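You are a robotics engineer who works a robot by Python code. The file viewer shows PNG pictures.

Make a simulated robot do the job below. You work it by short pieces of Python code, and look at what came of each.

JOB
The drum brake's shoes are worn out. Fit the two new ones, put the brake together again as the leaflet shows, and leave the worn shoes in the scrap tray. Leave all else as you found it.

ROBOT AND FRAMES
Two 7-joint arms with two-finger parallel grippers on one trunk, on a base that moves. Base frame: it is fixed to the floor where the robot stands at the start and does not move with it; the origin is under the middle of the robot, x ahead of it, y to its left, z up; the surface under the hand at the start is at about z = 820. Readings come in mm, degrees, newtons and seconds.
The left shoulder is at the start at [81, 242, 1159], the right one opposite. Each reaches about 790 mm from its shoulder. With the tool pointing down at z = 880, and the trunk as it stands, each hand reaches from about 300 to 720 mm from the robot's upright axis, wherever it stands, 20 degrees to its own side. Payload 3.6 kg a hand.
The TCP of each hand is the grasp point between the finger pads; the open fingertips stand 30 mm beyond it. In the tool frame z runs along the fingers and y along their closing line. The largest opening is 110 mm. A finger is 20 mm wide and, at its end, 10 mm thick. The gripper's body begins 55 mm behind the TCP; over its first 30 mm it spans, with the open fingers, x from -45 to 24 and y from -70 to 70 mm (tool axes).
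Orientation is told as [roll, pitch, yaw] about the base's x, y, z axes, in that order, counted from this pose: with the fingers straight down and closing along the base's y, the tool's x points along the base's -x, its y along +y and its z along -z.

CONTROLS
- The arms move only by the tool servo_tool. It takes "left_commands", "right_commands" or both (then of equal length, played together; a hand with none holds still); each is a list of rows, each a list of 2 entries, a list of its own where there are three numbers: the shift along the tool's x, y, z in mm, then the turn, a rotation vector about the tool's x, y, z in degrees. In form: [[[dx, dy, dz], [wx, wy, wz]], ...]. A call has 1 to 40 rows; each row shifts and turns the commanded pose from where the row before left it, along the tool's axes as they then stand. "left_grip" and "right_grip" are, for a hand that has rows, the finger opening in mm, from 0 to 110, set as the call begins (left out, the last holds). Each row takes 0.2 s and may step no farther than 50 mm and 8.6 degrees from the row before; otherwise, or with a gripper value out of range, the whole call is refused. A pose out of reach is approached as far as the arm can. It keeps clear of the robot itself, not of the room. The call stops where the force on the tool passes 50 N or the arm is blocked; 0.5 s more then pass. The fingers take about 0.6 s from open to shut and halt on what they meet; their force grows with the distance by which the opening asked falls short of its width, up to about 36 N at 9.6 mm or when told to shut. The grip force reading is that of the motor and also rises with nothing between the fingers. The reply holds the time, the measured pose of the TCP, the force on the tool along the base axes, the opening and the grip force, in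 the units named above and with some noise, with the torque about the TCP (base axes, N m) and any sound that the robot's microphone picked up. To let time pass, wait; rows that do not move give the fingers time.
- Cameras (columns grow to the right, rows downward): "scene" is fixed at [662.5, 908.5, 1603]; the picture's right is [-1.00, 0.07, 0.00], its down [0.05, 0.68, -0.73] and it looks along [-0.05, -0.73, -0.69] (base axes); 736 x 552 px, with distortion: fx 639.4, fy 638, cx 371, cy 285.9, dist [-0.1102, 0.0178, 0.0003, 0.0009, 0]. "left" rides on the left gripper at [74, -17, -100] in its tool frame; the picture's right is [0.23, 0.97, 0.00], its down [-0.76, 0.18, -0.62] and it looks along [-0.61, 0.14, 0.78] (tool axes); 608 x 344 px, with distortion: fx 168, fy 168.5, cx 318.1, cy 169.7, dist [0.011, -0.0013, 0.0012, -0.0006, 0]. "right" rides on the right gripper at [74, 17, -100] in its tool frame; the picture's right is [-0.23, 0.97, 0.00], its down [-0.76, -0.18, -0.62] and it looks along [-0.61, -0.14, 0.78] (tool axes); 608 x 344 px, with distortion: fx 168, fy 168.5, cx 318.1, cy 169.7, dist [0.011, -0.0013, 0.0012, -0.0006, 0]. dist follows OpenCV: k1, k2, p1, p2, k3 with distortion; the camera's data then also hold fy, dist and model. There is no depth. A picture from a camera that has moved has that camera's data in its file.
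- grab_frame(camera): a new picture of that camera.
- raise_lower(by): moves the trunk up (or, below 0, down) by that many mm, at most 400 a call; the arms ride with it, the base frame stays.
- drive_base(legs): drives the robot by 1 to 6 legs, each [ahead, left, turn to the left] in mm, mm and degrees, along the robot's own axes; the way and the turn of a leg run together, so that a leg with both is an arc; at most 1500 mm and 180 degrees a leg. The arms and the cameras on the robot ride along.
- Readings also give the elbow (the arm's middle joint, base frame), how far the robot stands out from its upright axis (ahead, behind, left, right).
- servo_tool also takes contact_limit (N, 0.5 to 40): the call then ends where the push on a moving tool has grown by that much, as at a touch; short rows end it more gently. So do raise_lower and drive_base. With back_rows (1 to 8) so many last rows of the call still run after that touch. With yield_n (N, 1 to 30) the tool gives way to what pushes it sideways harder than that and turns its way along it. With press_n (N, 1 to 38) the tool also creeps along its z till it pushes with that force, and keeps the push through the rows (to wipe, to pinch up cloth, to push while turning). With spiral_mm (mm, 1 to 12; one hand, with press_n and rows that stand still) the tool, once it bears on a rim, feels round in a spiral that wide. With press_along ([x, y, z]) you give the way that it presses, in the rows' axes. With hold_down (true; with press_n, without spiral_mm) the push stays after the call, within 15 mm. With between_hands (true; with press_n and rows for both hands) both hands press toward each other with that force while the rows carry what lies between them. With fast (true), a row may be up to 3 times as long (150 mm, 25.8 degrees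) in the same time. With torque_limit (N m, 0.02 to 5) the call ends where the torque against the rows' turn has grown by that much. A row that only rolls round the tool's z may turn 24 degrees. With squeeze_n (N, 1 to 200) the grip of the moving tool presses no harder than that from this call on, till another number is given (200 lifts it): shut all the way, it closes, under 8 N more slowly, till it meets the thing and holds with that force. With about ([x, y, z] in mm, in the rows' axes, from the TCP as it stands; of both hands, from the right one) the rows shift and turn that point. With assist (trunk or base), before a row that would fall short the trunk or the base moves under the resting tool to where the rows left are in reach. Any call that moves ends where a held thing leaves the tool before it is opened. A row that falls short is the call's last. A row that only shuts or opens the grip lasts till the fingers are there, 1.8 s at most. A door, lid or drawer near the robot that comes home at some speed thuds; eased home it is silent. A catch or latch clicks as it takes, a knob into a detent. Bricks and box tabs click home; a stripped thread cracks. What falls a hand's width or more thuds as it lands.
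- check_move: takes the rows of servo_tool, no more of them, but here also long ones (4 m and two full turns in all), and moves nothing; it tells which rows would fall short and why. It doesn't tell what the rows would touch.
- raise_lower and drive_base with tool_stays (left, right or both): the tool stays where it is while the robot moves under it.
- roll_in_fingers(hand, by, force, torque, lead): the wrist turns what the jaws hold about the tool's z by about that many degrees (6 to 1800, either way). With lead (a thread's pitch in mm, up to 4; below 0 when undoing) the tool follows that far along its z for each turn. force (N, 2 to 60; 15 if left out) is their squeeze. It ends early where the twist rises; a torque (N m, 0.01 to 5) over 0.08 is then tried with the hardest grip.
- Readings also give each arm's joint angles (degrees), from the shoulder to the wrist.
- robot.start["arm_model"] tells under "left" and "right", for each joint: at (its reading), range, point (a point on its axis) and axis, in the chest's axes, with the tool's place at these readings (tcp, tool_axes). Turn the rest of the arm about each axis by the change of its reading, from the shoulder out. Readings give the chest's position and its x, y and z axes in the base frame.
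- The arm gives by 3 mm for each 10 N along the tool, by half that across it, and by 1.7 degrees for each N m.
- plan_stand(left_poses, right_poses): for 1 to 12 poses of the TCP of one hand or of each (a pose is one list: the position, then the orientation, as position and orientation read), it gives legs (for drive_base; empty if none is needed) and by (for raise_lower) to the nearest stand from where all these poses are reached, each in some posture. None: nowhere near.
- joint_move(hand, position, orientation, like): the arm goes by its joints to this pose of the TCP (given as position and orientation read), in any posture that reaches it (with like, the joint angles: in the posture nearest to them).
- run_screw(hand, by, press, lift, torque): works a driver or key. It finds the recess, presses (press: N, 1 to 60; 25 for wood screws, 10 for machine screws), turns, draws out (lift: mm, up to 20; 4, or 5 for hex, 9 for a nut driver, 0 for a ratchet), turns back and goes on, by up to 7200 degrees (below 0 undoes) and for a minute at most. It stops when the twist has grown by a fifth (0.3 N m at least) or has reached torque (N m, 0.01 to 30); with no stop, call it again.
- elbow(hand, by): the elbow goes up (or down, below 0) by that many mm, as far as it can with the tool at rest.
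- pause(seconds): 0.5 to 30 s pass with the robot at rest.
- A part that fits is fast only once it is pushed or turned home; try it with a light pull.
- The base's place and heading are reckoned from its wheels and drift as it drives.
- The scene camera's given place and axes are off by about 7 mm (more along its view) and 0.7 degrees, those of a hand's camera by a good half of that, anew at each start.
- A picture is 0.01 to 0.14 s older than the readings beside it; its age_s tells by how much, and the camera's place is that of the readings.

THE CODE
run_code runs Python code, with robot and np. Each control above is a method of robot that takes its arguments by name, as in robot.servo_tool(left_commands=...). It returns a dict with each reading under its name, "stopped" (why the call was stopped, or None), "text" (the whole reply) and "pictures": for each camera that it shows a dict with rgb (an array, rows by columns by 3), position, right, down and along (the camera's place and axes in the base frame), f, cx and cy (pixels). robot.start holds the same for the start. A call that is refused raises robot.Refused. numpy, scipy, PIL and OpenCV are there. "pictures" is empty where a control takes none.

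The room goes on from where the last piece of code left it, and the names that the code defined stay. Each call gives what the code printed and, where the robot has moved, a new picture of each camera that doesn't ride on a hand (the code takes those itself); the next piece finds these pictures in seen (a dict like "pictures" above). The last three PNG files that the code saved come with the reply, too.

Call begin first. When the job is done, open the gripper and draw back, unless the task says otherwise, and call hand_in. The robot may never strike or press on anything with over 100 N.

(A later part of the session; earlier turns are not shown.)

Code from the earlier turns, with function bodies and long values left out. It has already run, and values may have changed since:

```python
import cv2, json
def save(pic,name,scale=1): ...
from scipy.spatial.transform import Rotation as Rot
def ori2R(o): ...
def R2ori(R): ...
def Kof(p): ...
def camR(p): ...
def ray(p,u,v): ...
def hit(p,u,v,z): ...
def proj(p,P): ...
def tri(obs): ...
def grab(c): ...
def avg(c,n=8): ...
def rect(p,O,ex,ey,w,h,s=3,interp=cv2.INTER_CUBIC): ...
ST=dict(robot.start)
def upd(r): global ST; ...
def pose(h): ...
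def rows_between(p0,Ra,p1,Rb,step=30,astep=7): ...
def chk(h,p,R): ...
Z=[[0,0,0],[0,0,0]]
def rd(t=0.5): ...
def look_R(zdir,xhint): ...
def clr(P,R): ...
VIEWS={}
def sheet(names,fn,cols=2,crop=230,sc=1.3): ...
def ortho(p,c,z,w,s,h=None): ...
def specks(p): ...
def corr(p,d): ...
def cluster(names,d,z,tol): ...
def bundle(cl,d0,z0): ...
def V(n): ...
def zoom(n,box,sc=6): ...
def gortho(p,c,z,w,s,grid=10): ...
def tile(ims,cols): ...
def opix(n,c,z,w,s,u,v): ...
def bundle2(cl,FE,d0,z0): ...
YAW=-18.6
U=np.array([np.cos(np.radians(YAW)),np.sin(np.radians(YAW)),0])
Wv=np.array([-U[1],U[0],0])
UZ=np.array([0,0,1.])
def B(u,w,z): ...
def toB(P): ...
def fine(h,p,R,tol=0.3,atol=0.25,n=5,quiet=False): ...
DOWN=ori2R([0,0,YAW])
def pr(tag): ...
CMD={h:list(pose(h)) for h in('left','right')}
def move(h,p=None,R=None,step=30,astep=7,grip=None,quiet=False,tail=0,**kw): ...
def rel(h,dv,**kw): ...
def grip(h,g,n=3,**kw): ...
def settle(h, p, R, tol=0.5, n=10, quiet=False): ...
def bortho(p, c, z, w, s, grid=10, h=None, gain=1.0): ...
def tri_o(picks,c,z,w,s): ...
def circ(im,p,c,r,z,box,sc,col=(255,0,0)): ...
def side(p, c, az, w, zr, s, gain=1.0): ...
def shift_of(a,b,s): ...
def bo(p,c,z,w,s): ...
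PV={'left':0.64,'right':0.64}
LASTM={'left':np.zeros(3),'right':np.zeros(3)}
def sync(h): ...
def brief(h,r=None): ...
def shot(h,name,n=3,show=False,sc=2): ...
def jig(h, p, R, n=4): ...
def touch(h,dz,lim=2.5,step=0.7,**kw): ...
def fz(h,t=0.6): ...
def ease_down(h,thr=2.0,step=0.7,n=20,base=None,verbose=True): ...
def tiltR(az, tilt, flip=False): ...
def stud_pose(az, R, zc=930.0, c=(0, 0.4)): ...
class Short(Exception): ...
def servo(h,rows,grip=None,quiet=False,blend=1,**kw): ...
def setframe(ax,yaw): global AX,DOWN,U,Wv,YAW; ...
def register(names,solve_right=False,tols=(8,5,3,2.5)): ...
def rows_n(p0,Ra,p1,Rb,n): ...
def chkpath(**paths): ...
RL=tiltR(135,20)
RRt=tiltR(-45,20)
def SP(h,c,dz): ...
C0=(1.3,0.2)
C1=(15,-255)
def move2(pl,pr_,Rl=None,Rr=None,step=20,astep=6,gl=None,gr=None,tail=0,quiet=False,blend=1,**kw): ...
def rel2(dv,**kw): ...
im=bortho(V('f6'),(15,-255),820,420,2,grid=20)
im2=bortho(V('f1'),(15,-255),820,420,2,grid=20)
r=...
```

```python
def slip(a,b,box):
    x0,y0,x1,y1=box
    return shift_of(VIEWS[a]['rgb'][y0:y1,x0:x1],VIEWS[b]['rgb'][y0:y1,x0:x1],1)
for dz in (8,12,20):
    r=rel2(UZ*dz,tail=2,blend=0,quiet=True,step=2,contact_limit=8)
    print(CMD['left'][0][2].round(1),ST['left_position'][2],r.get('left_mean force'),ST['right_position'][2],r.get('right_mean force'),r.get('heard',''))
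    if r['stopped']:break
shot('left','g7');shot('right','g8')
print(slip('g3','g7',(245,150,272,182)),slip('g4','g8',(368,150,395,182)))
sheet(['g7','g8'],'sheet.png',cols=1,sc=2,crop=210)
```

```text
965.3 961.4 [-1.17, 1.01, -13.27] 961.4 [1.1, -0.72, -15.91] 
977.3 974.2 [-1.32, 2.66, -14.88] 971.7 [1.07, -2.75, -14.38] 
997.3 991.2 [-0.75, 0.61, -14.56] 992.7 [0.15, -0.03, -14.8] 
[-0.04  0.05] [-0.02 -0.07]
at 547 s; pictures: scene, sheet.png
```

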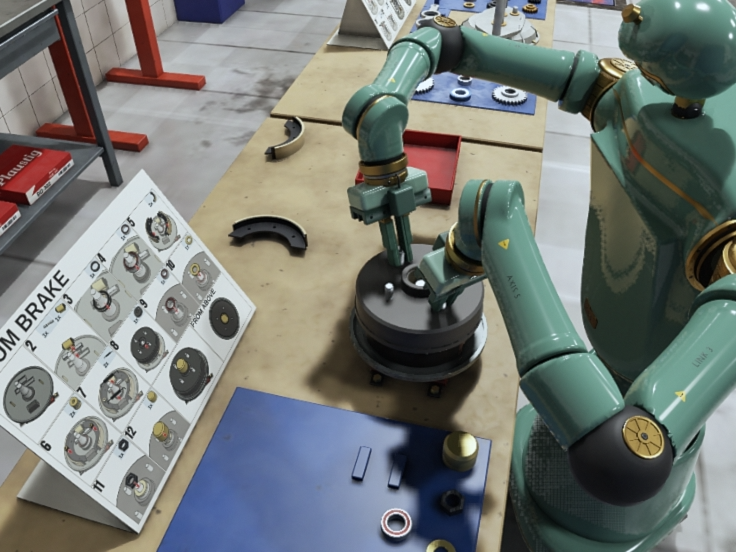

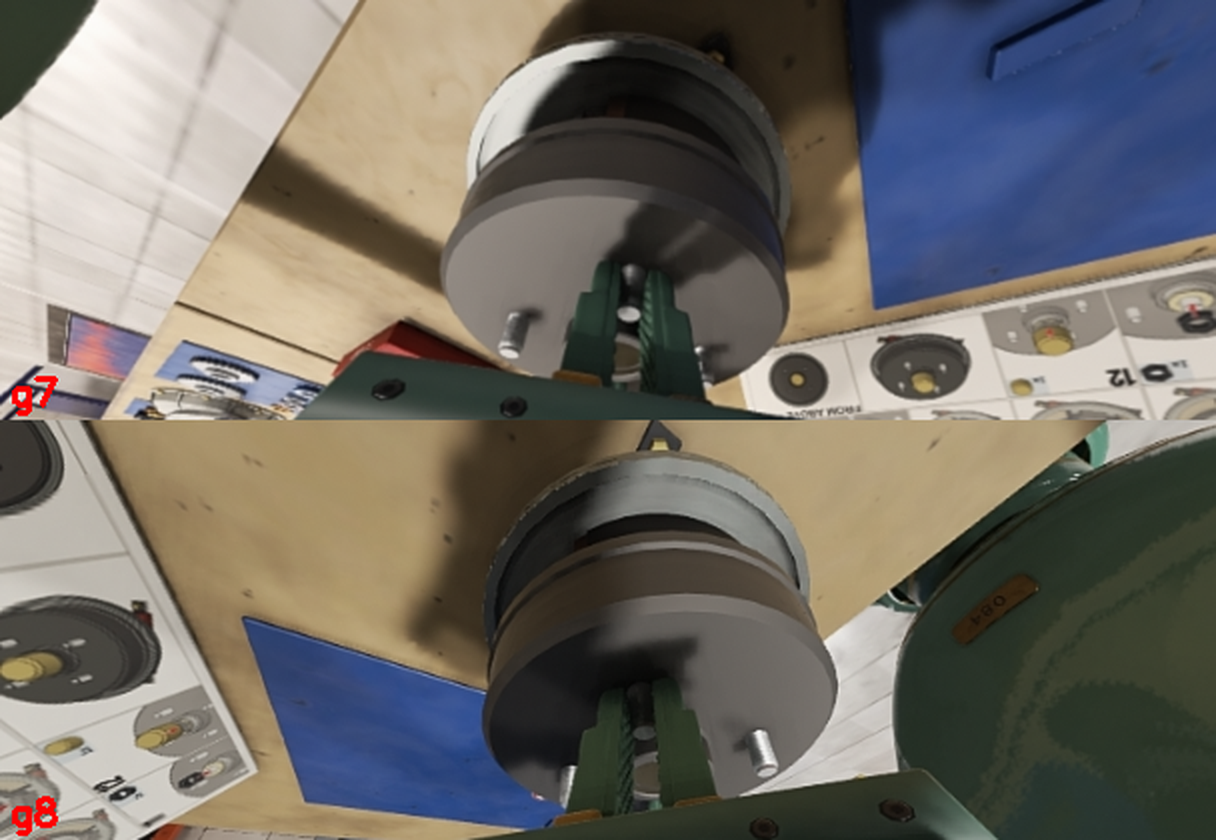

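```python
r=rel2(UZ*85,tail=2,blend=0,step=4,contact_limit=8)
shot('left','g9');shot('right','g10')
print(slip('g3','g9',(245,150,272,182)),slip('g4','g10',(368,150,395,182)))
sheet(['g9','g10'],'sheet.png',cols=1,sc=2,crop=210)
```

```text
left cmdB=[ -39.6   44.2 1066.7] B=[ -39.6   44.2 1066.7] o=[ -0.1 -20.1 -63.3] F=[  0.5  -0.4 -14.4] T=[0.04, 0.03, 0.03] gap=11.0 gf=36.0 STOP:stopped in row 20 (right hand): the force on the tool changed by as much as was asked; the commanded pose now 
right cmdB=[  47.7  -41.8 1065.5] B=[  47.7  -41.8 1065.5] o=[  0.2 -20.2 116.7] F=[ -1.6   1.6 -15.7] T=[-0.07, -0.06, 0.0] gap=11.1 gf=35.7 STOP:stopped in row 20 (right hand): the force on the tool changed by as much as was asked; the commanded pose now 
[ 0.21 -0.25] [-0.12 -0.12]
at 553 s; pictures: scene, sheet.png
```

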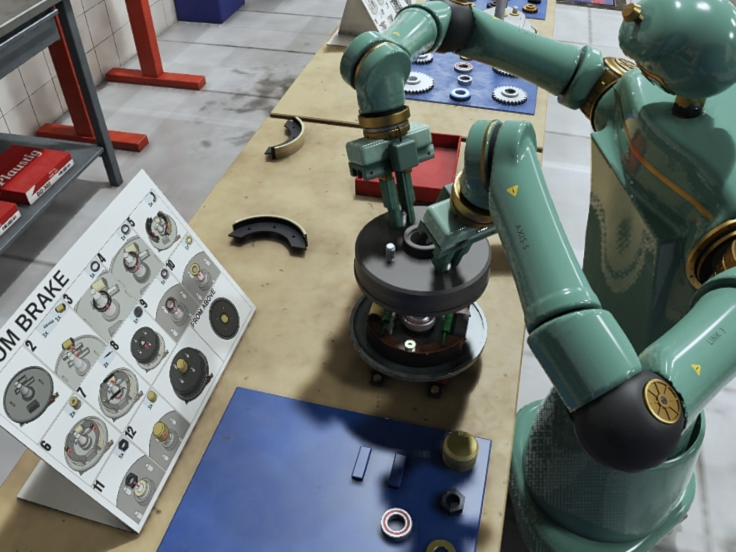

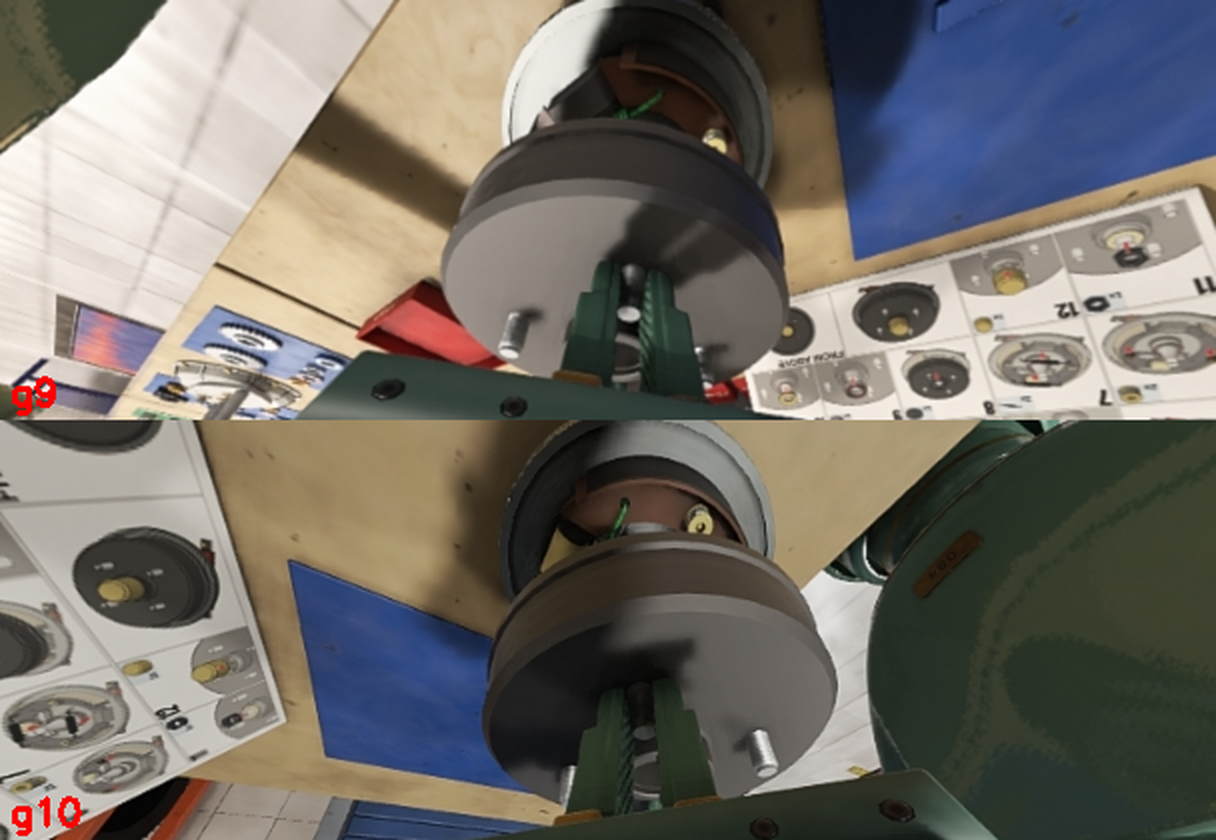

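```python
def overlay(n,circles,box,sc):
    im=zoom(n,box,sc).copy()
    for c,r_,z,col in circles: circ(im,V(n),c,r_,z,box,sc,col)
    return im
lift=118
a=overlay('g9',[((2.5,1),98,914.8+lift,(255,0,0)),((2.5,1),104,914.8+lift-50,(0,255,0)),((0,0),118,860,(0,0,255))],(200,0,420,200),4)
b=overlay('g10',[((2.5,1),98,914.8+lift,(255,0,0)),((2.5,1),104,914.8+lift-50,(0,255,0)),((0,0),118,860,(0,0,255))],(220,0,440,200),4)
save(np.hstack([a,b]),'o.png')
```

```text
at 553 s; pictures: o.png
```

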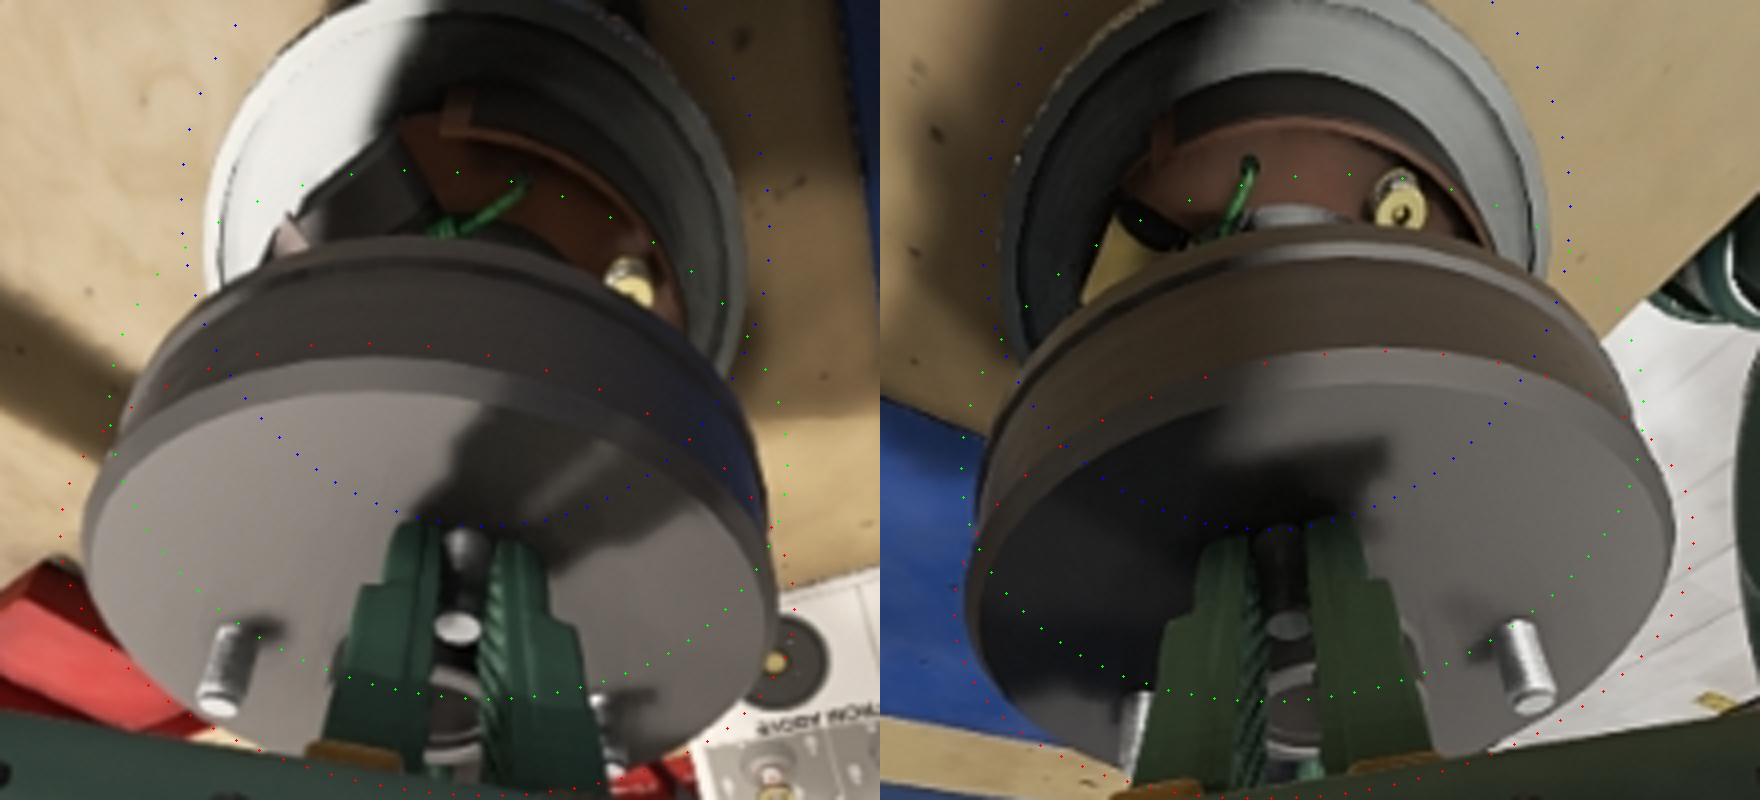

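```python
r=rel2(12*U-253*Wv,tail=1,blend=0,step=8)
shot('left','g11');shot('right','g12')
print(slip('g3','g11',(245,150,272,182)),slip('g4','g12',(368,150,395,182)))
r=rel2(-135*UZ,tail=2,blend=0,step=6)
shot('left','g13');shot('right','g14')
sheet(['g11','g12','g13','g14'],'sheet.png',cols=2,sc=1.3,crop=210)
```

```text
left cmdB=[ -27.6 -208.8 1066.7] B=[ -27.8 -210.9 1068.2] o=[ -0.2 -19.8 -63.7] F=[ -0.5  -4.9 -15.1] T=[0.04, 0.09, -0.13] gap=11.0 gf=35.6
right cmdB=[  59.7 -294.8 1065.5] B=[  58.4 -295.5 1067.7] o=[  0.1 -20.3 116.7] F=[ -0.3   3.7 -14. ] T=[-0.04, -0.07, -0.01] gap=11.1 gf=36.3
[0.23 0.69] [4.36 2.48]
left cmdB=[ -27.6 -208.8  931.7] B=[ -28.4 -210.1  931.5] o=[ -0.2 -20.1 -63.4] F=[ -0.5  -3.1 -14.7] T=[0.04, -0.01, -0.13] gap=11.0 gf=35.8 |left_mean force: [-0.45, -5.19, -15.18]
right cmdB=[  59.7 -294.8  930.5] B=[  57.  -296.   931.1] o=[  0.2 -20.4 116.4] F=[  0.7   3.  -15.5] T=[-0.01, -0.04, -0.15] gap=11.1 gf=36.0 |right_mean force: [0.67, 4.45, -15.31]
at 567 s; pictures: scene, sheet.png
```

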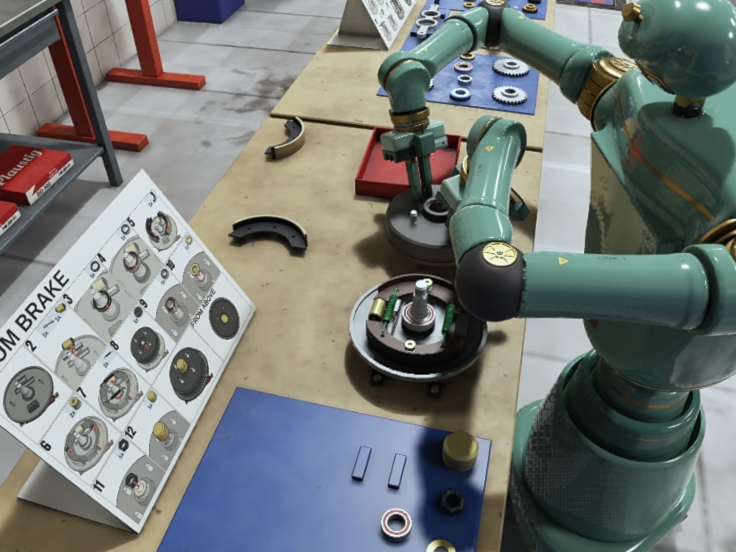

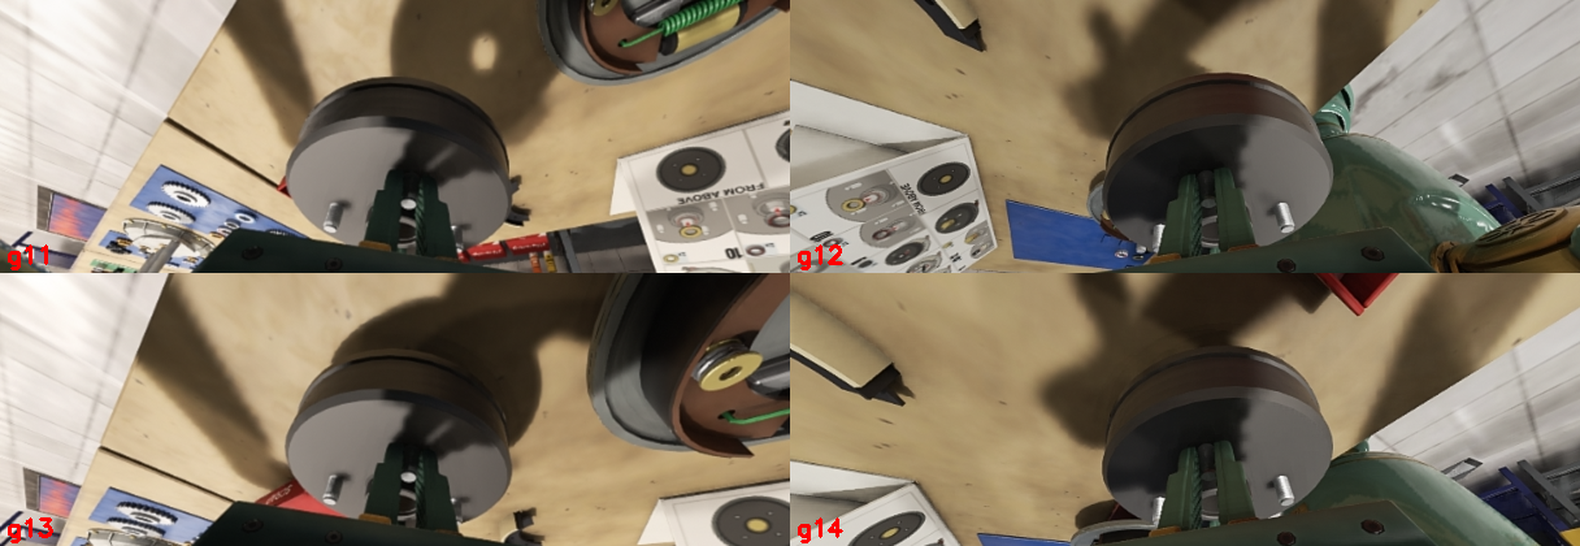

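```python
r=rel2(-45*UZ,blend=0,step=1.5,contact_limit=5)
for i in range(12):
    r=rel2(-UZ*1.0,tail=2,blend=0,quiet=True)
    print(CMD['left'][0][2].round(1),ST['left_position'][2],r['left_mean force'],ST['right_position'][2],r['right_mean force'],r.get('heard',''))
    if r['left_mean force'][2]+r['right_mean force'][2]>-2:break
```

```text
left cmdB=[ -26.8 -209.1  895.5] B=[ -26.8 -209.1  895.5] o=[ -0.1 -20.2 -63.3] F=[  0.3  -1.4 -13.6] T=[0.13, 0.08, -0.01] gap=11.0 gf=35.8 STOP:stopped in row 27 (right hand): the force on the tool changed by as much as was asked; the commanded pose now 
right cmdB=[  57.5 -298.5  895.8] B=[  57.5 -298.5  895.8] o=[  0.1 -20.2 116.7] F=[ -1.1   2.2 -15.3] T=[-0.29, -0.15, -0.04] gap=11.1 gf=36.2 STOP:stopped in row 27 (right hand): the force on the tool changed by as much as was asked; the commanded pose now 
894.5 895.3 [0.18, -2.06, -10.78] 895.7 [0.72, 1.79, -13.48] 
893.5 895.3 [0.47, -1.2, -6.86] 895.8 [1.96, 0.45, -9.81] 
892.5 895.3 [1.49, -2.08, -5.92] 895.8 [2.74, 0.68, -7.14] 
891.5 895.3 [2.7, -2.74, -2.01] 895.7 [0.22, 0.88, -4.03] 
890.5 895.3 [2.44, -3.32, -1.53] 895.7 [2.63, 1.77, -0.18]
at 576 s; pictures: scene
```

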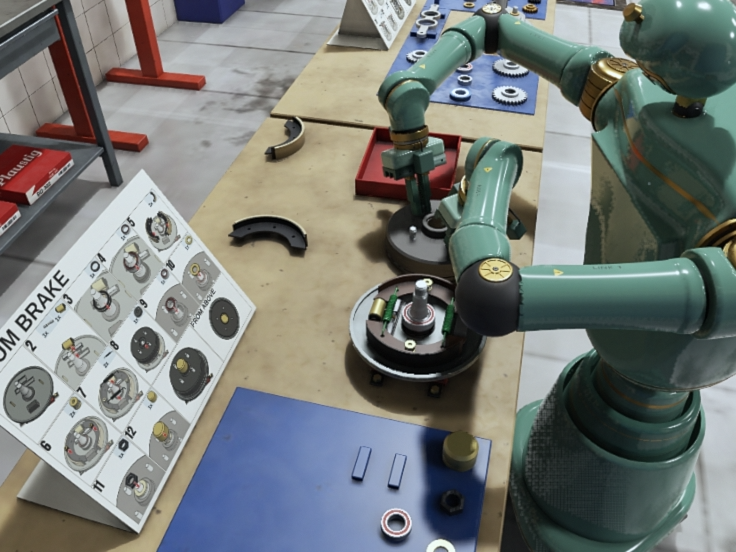

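```python
rel2(np.zeros(3),gl=30,gr=30,tail=3,blend=0,quiet=True);sync('left');sync('right')
DRUM_P={h:toB(pose(h)[0]) for h in('left','right')};print(DRUM_P)
rel2(UZ*60,step=10,quiet=True)
rel2(UZ*70,quiet=True)
move('right',B(60,-420,1060),RRt)
move('left',B(0,-100,1030),DOWN,grip=90,quiet=True)
for n,p,o in [('h1',B(60,-60,1000),[0,0,YAW]),('h2',B(45,0,1000),[0,0,YAW]),('h3',B(60,70,990),[0,0,YAW]),('h4',B(110,0,1000),[0,0,YAW]),('h5',B(-10,0,1000),[0,0,YAW])]:
    move('left',p,o,quiet=True);jig('left',p,o,2);shot('left',n)
save(bortho(V('h2'),(0,0),893,230,5,gain=1.5),'o.png')
sheet(['h1','h3','h4','h5'],'sheet.png',cols=2,sc=1.3,crop=210)
```

```text
{'left': array([ -29.36, -209.76,  895.1 ]), 'right': array([  56.7 , -295.86,  895.9 ])}
right cmdB=[  59.6 -420.3 1060.1] B=[  58.7 -421.  1060.2] o=[  0.  -20.  116.2] F=[0.1 0.3 0.8] T=[-0.03, 0.01, 0.0] gap=30.2 gf=0.0
left cmdB=[ 60.1 -59.8 999.9] B=[ 60.9 -58.7 999.6] o=[ -0.1  -0.2 -18.6] F=[ 0.  -0.2  0. ] T=[0.03, 0.0, 0.02] gap=89.5 gf=0.0
left cmdB=[ 45.   -0.2 999.8] B=[ 45.2  -1.5 998.6] o=[  0.3  -0.1 -18.3] F=[-1.3 -0.2 -0.1] T=[0.0, -0.03, -0.01] gap=89.5 gf=0.1
left cmdB=[ 60.1  69.9 989.9] B=[ 61.   69.  989.3] o=[  0.3  -0.1 -18.3] F=[ 0.  -0.2  0.1] T=[0.03, -0.01, 0.0] gap=89.5 gf=0.1
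left cmdB=[ 110.    -0.1 1000. ] B=[ 110.2   -0.9 1000.3] o=[  0.    0.2 -18.6] F=[-0.5  0.4  0. ] T=[0.0, 0.04, -0.01] gap=89.5 gf=0.1
left cmdB=[  -9.9   -0.  1000.1] B=[  -8.6   -0.5 1000.8] o=[  0.1   0.1 -18.8] F=[-0.3 -0.1 -0.2] T=[-0.01, 0.0, 0.01] gap=89.5 gf=0.0
at 599 s; pictures: scene, o.png, sheet.png
```

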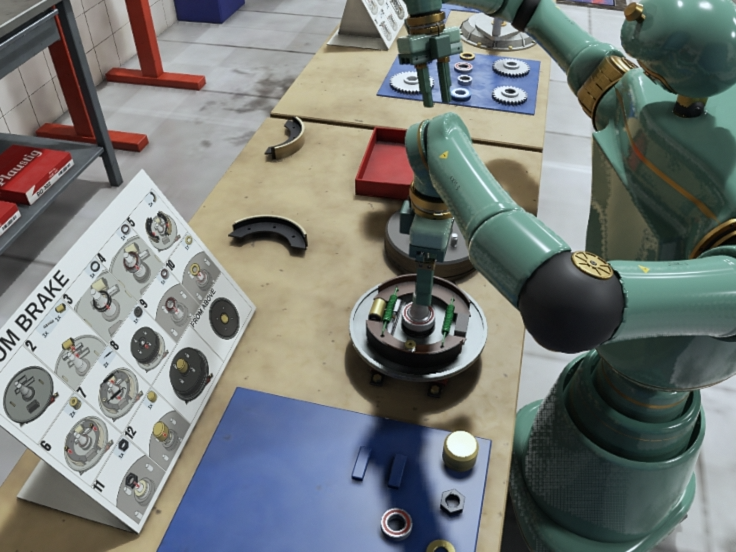

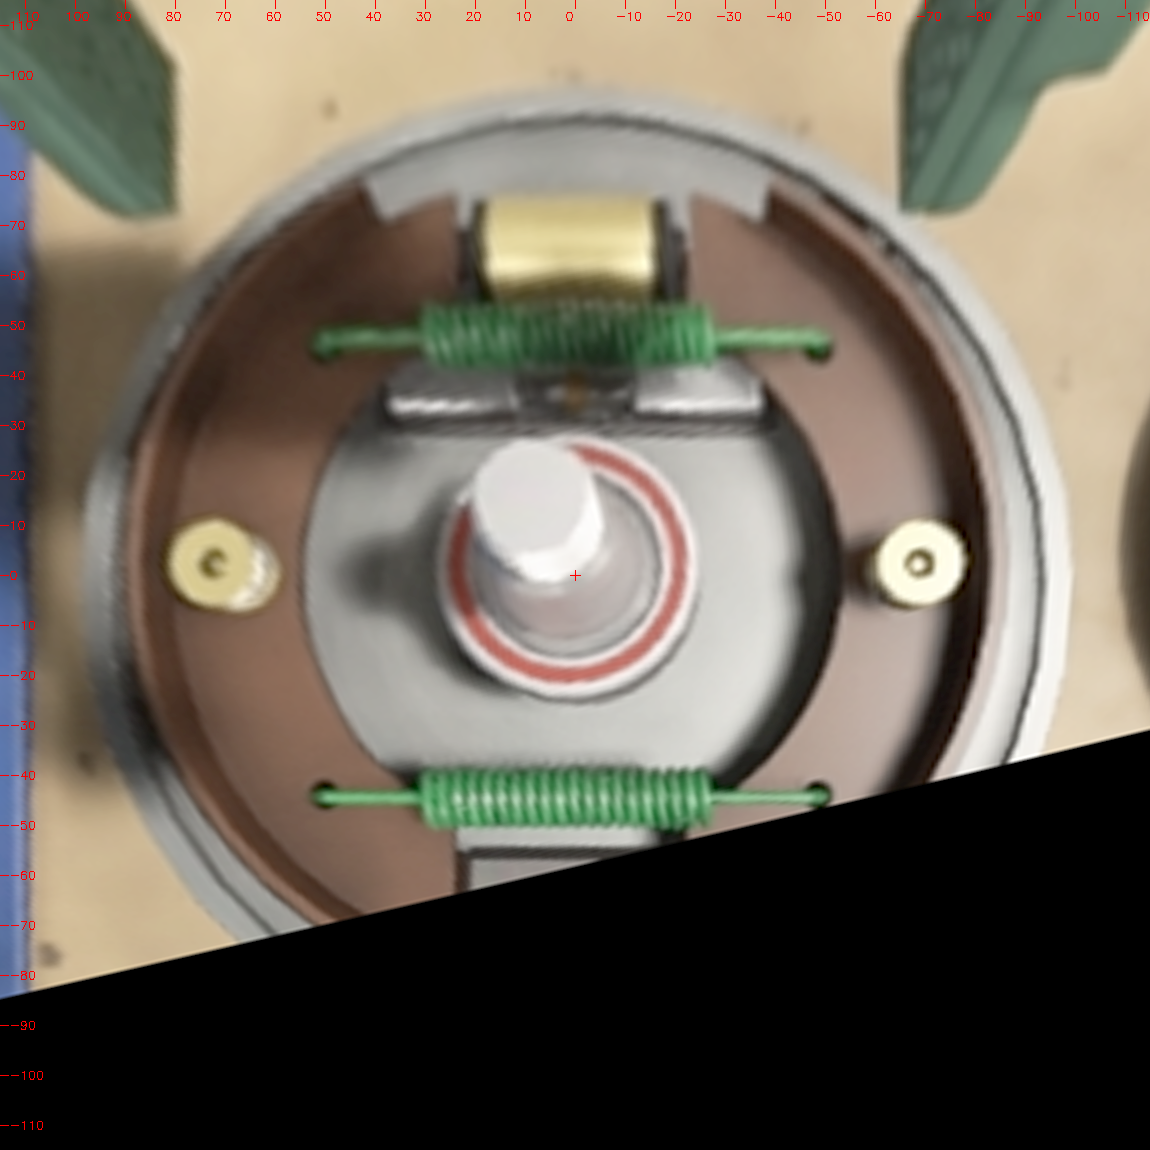

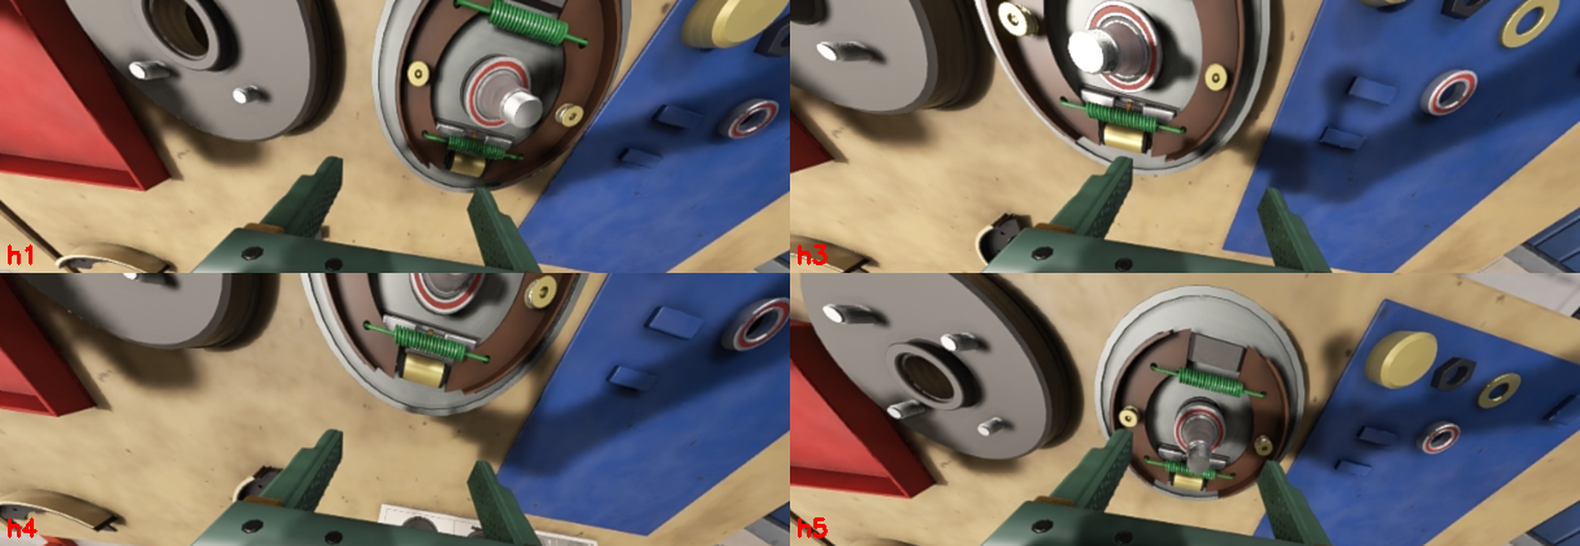

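```python
for n,p,o in [('h6',B(-60,0,975),[0,-30,YAW]),('h7',B(0,70,985),[0,-25,YAW-90]),('h8',B(-45,60,975),[0,-25,YAW-60])]:
    if n=='h7': move('left',B(-50,60,1020),[0,-15,YAW-45],quiet=True)
    move('left',p,o,quiet=True);jig('left',p,o,2);shot('left',n)
    print(toB(V(n)['position']))
move('left',B(-30,50,1020),[0,0,YAW-60],quiet=True)
move('left',B(0,0,1010),[0,0,YAW-90],quiet=True);jig('left',B(0,0,1000),[0,0,YAW-90],2);shot('left','h9')
def gam(im,g): return (255*(im/255.)**(1/g)).astype(np.uint8)
save(tile([gam(zoom(n,(190,0,450,190),3),1.5)[::-1,::-1] for n in ['h6','h7','h8','h9']],2),'o.png')
save(side(V('h6'),(-45,0),-90,170,(860,930),8,1.5),'o2.png')
```

```text
left cmdB=[-60.   0. 975.] B=[-60.1   0.5 975.4] o=[  0.1 -30.  -18.4] F=[ 0.5  0.1 -0.1] T=[0.0, 0.03, -0.03] gap=89.5 gf=0.1
[-176.53  -14.16 1029.18]
left cmdB=[ -0.1  70.  984.9] B=[ -0.9  69.6 984.1] o=[   0.1  -25.  -108.7] F=[-0.6 -1.7  0.5] T=[0.0, 0.02, -0.03] gap=89.5 gf=0.0
[ -14.91  181.36 1048.27]
left cmdB=[-45.   60.1 975.1] B=[-45.2  61.1 975.7] o=[  0.  -25.  -78.6] F=[ 0.6 -0.9 -0.5] T=[0.0, -0.02, -0.03] gap=89.5 gf=0.0
[-112.81  149.69 1038.97]
left cmdB=[  0.1   0.1 999.9] B=[  0.8   1.4 999.3] o=[  -0.1   -0.3 -108.5] F=[ 0.4 -0.2 -1.2] T=[0.02, -0.01, -0.01] gap=89.5 gf=0.1
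at 615 s; pictures: scene, o.png, o2.png
```

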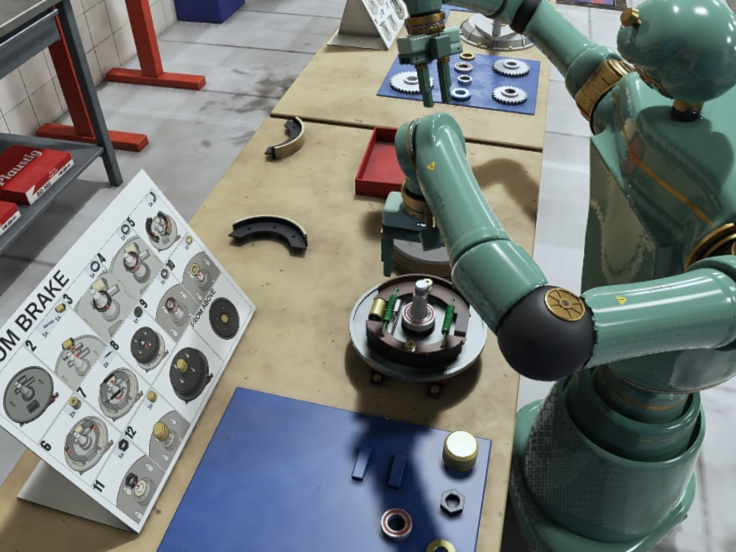

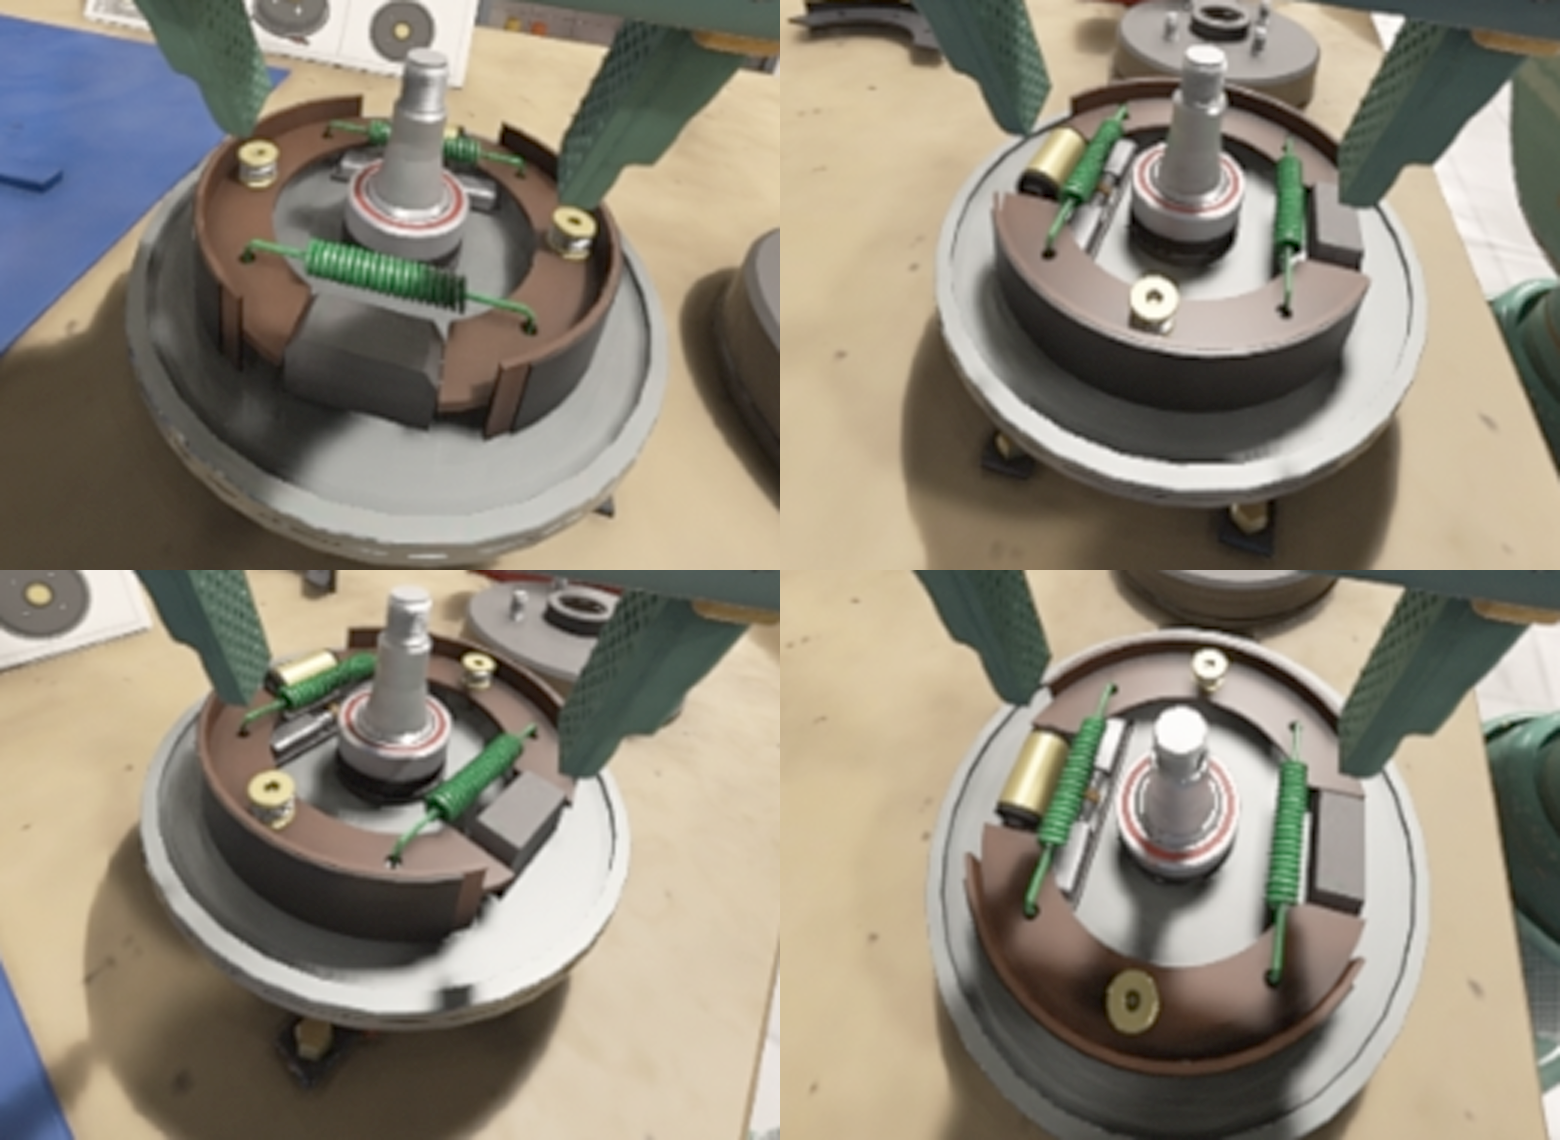

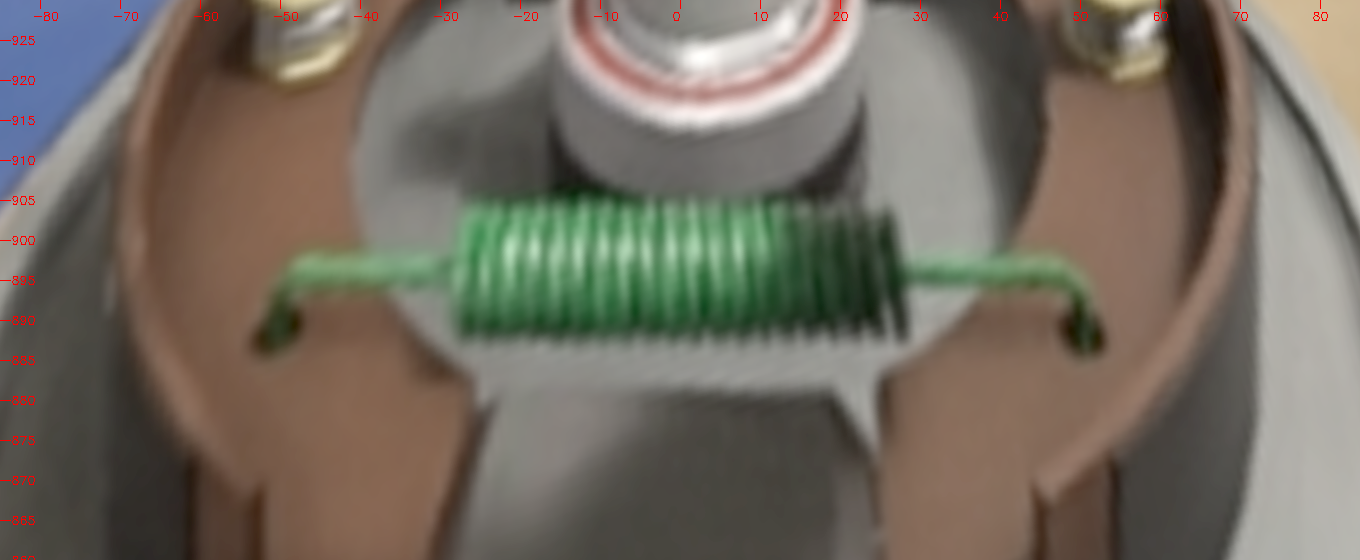

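```python
save(tile([bortho(V(n),(0,0),888,200,4,gain=1.5) for n in ['h1','h3','h5','h9']],2),'o.png')
save(tile([bortho(V(n),(0,s*68),901,40,8,gain=1.2) for s in (1,-1) for n in ['h1','h2','h3','h6','h9']],5),'o2.png')
```

```text
at 615 s; pictures: o.png, o2.png
```

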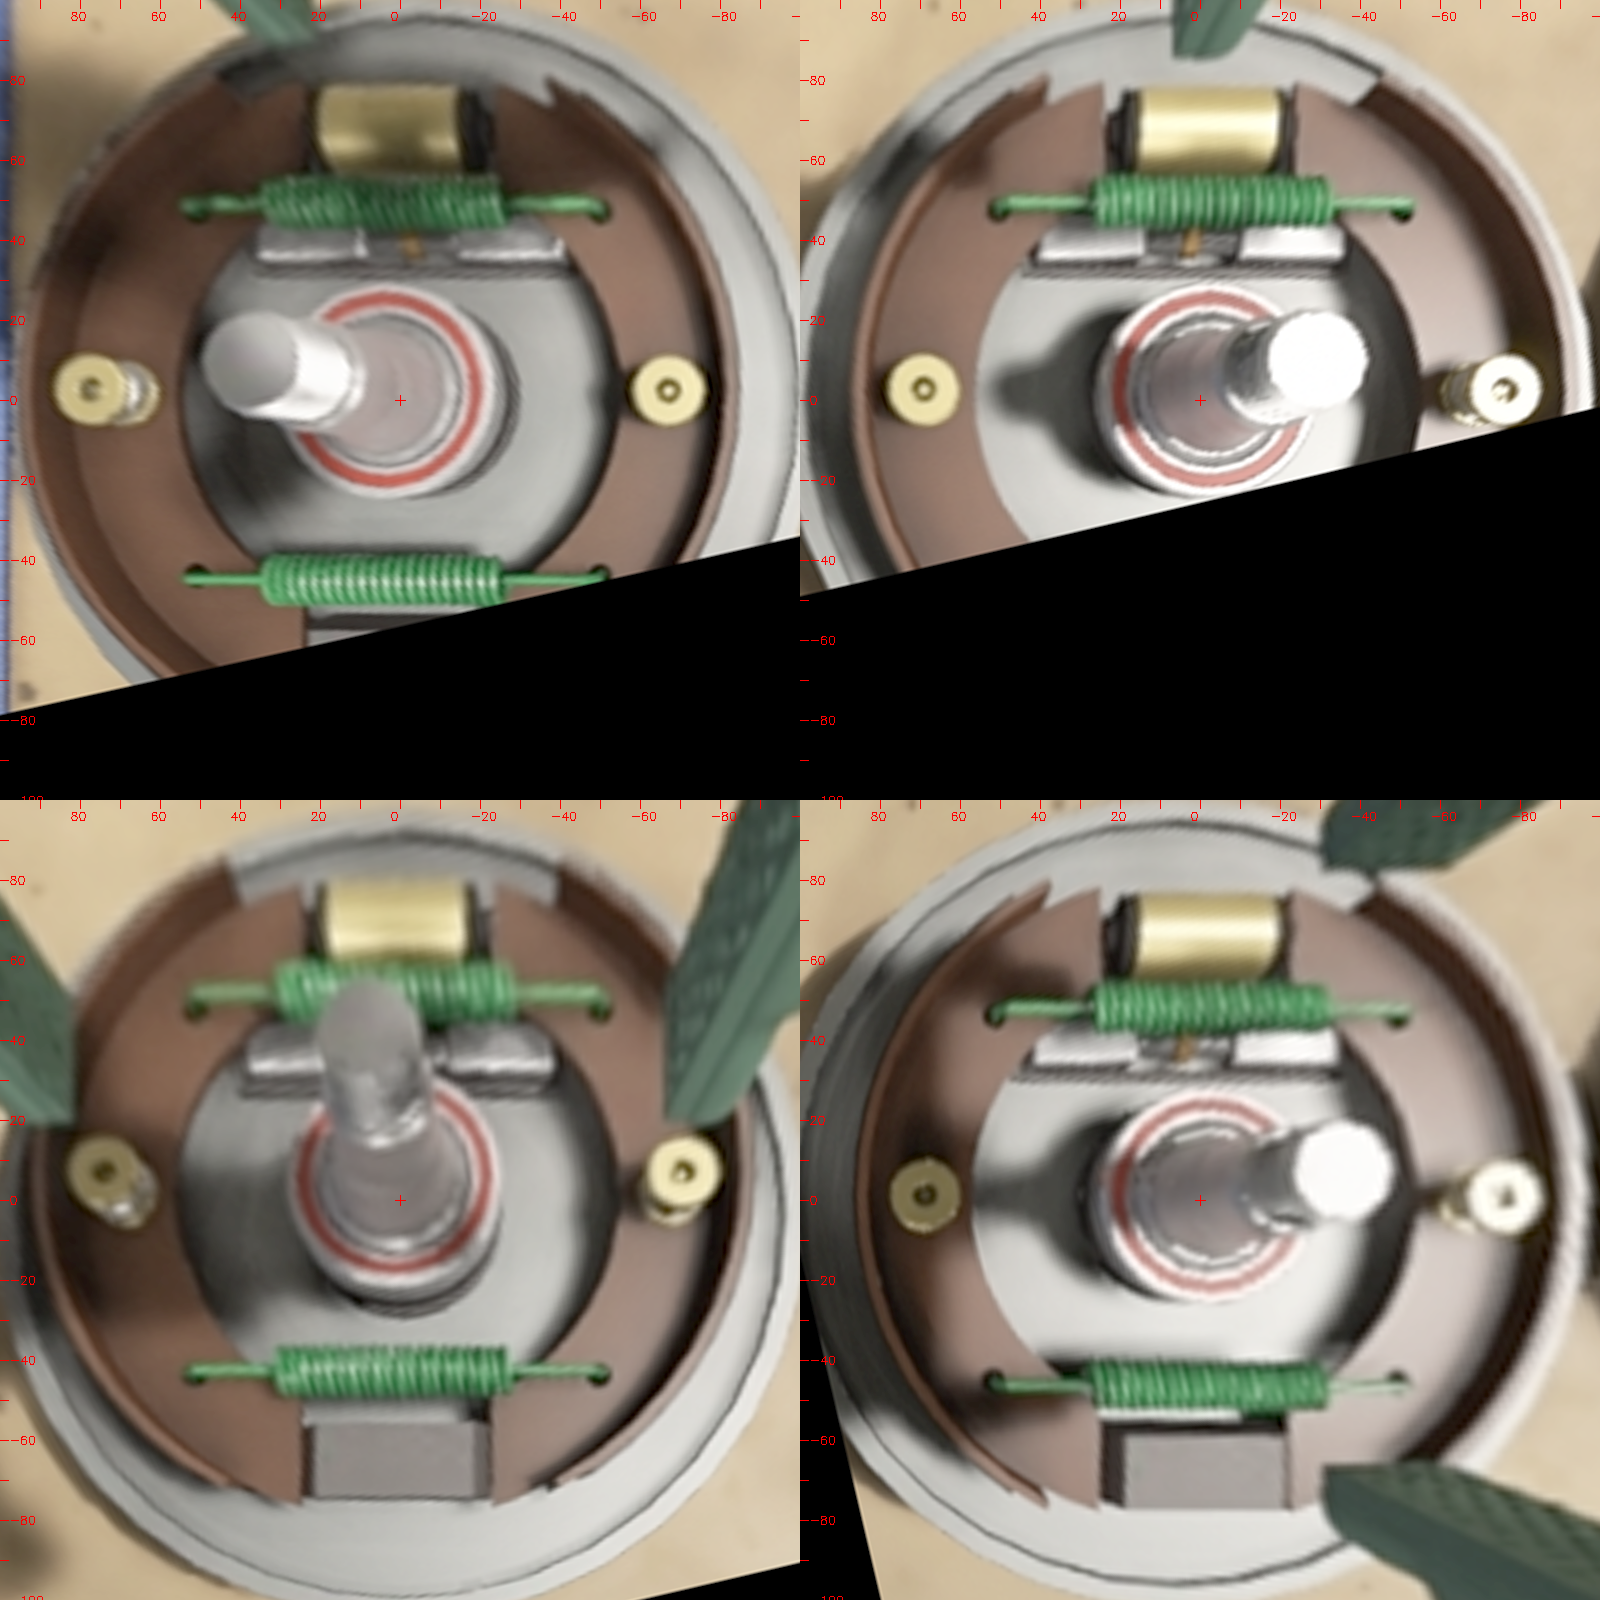

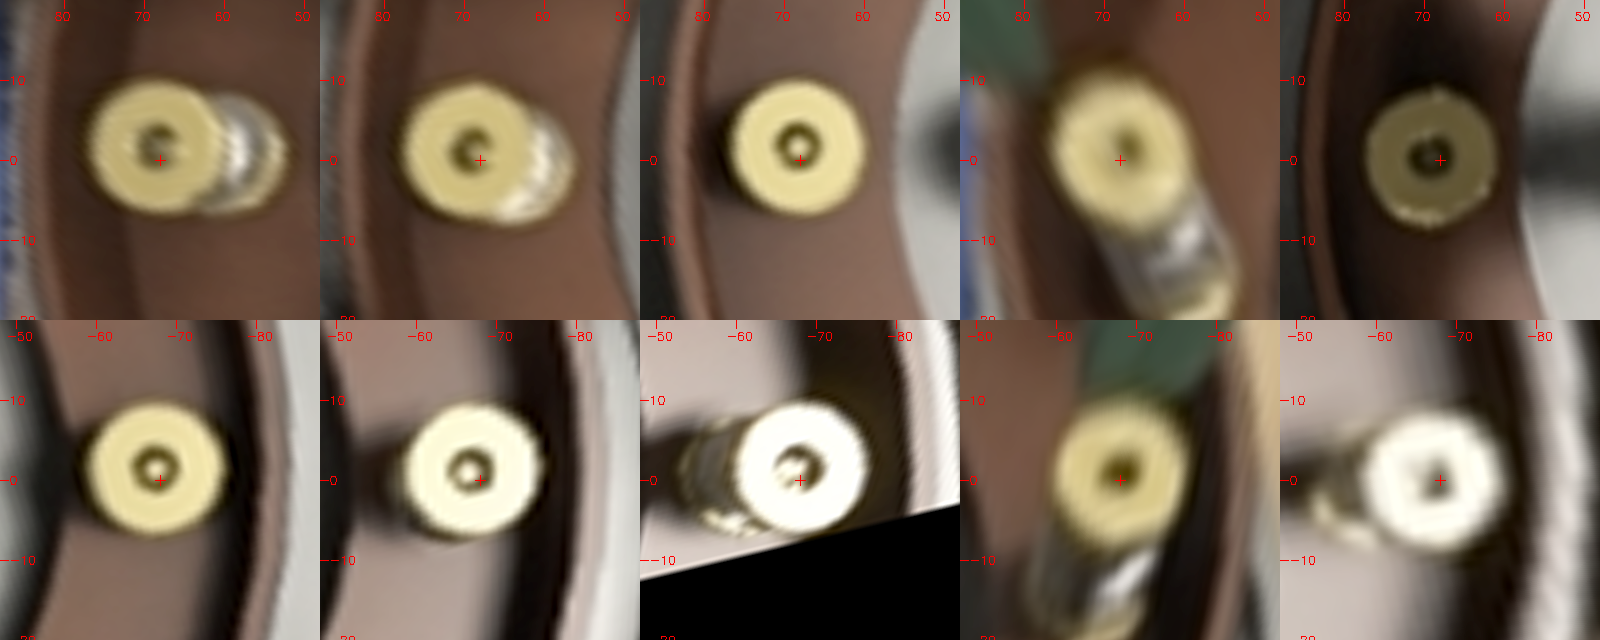

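```python
R90=ori2R([0,0,YAW-90])
def probe(h,u,w,R,z0,zsafe=1000,thr=1.8,step=0.6,n=14):
    p=CMD[h][0]
    if p[2]<zsafe-1: move(h,[p[0],p[1],zsafe],step=20,quiet=True)
    move(h,B(u,w,zsafe),R,quiet=True)
    move(h,B(u,w,z0+36),R,step=15,quiet=True,contact_limit=3)
    move(h,B(u,w,z0+30),R,step=2,quiet=True,contact_limit=3)
    f0=fz(h);hist=[]
    for i in range(n):
        r=rel(h,[0,0,-step],quiet=True,blend=0);f=fz(h,0.5)-f0;hist.append((round(CMD[h][0][2]-30,1),round(ST[h+'_position'][2]-30,1),round(f[2],1)))
        if f[2]>thr:break
    print((u,w),'top ~',round(hist[-1][0]+0.3*hist[-1][2],1),hist[-3:],f,r.get('heard',''))
    rel(h,[0,0,4],quiet=True,blend=0)
grip('left',0,n=4,quiet=True)
probe('left',-44.5,0.5,R90,905,zsafe=1000)
probe('left',-67,0.5,R90,898,zsafe=945)
move('left',B(-67,0.5,1000),R90,quiet=True)
probe('left',46.5,0.5,R90,905,zsafe=1000)
probe('left',68,0.5,R90,900,zsafe=945)
move('left',B(68,0.5,1000),R90)
```

```text
(-44.5, 0.5) top ~ 902.0 [(np.float64(902.0), 902.7, np.float64(1.1)), (np.float64(901.4), 902.7, np.float64(1.6)), (np.float64(900.8), 902.7, np.float64(4.1))] [-1.   -1.53  4.1 ] 
(-67, 0.5) top ~ 895.0 [(np.float64(895.0), 897.1, np.float64(0.2)), (np.float64(894.4), 896.9, np.float64(1.1)), (np.float64(893.8), 896.9, np.float64(4.0))] [1.89 0.62 4.01] 
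(46.5, 0.5) top ~ 901.5 [(np.float64(901.5), 902.0, np.float64(1.3)), (np.float64(900.9), 902.0, np.float64(1.2)), (np.float64(900.3), 901.9, np.float64(4.0))] [-1.14  0.6   4.01] 
(68, 0.5) top ~ 897.4 [(np.float64(897.6), 897.7, np.float64(-0.4)), (np.float64(897.0), 897.7, np.float64(1.5)), (np.float64(896.4), 897.6, np.float64(3.4))] [-0.95  0.73  3.38] 
left cmdB=[  67.9    0.4 1000. ] B=[ 67.5  -0.7 999.6] o=[   0.1   -0.2 -108.4] F=[ 0.2  0.2 -0.3] T=[-0.01, -0.02, 0.01] gap=0.1 gf=28.0
at 666 s; pictures: scene
```

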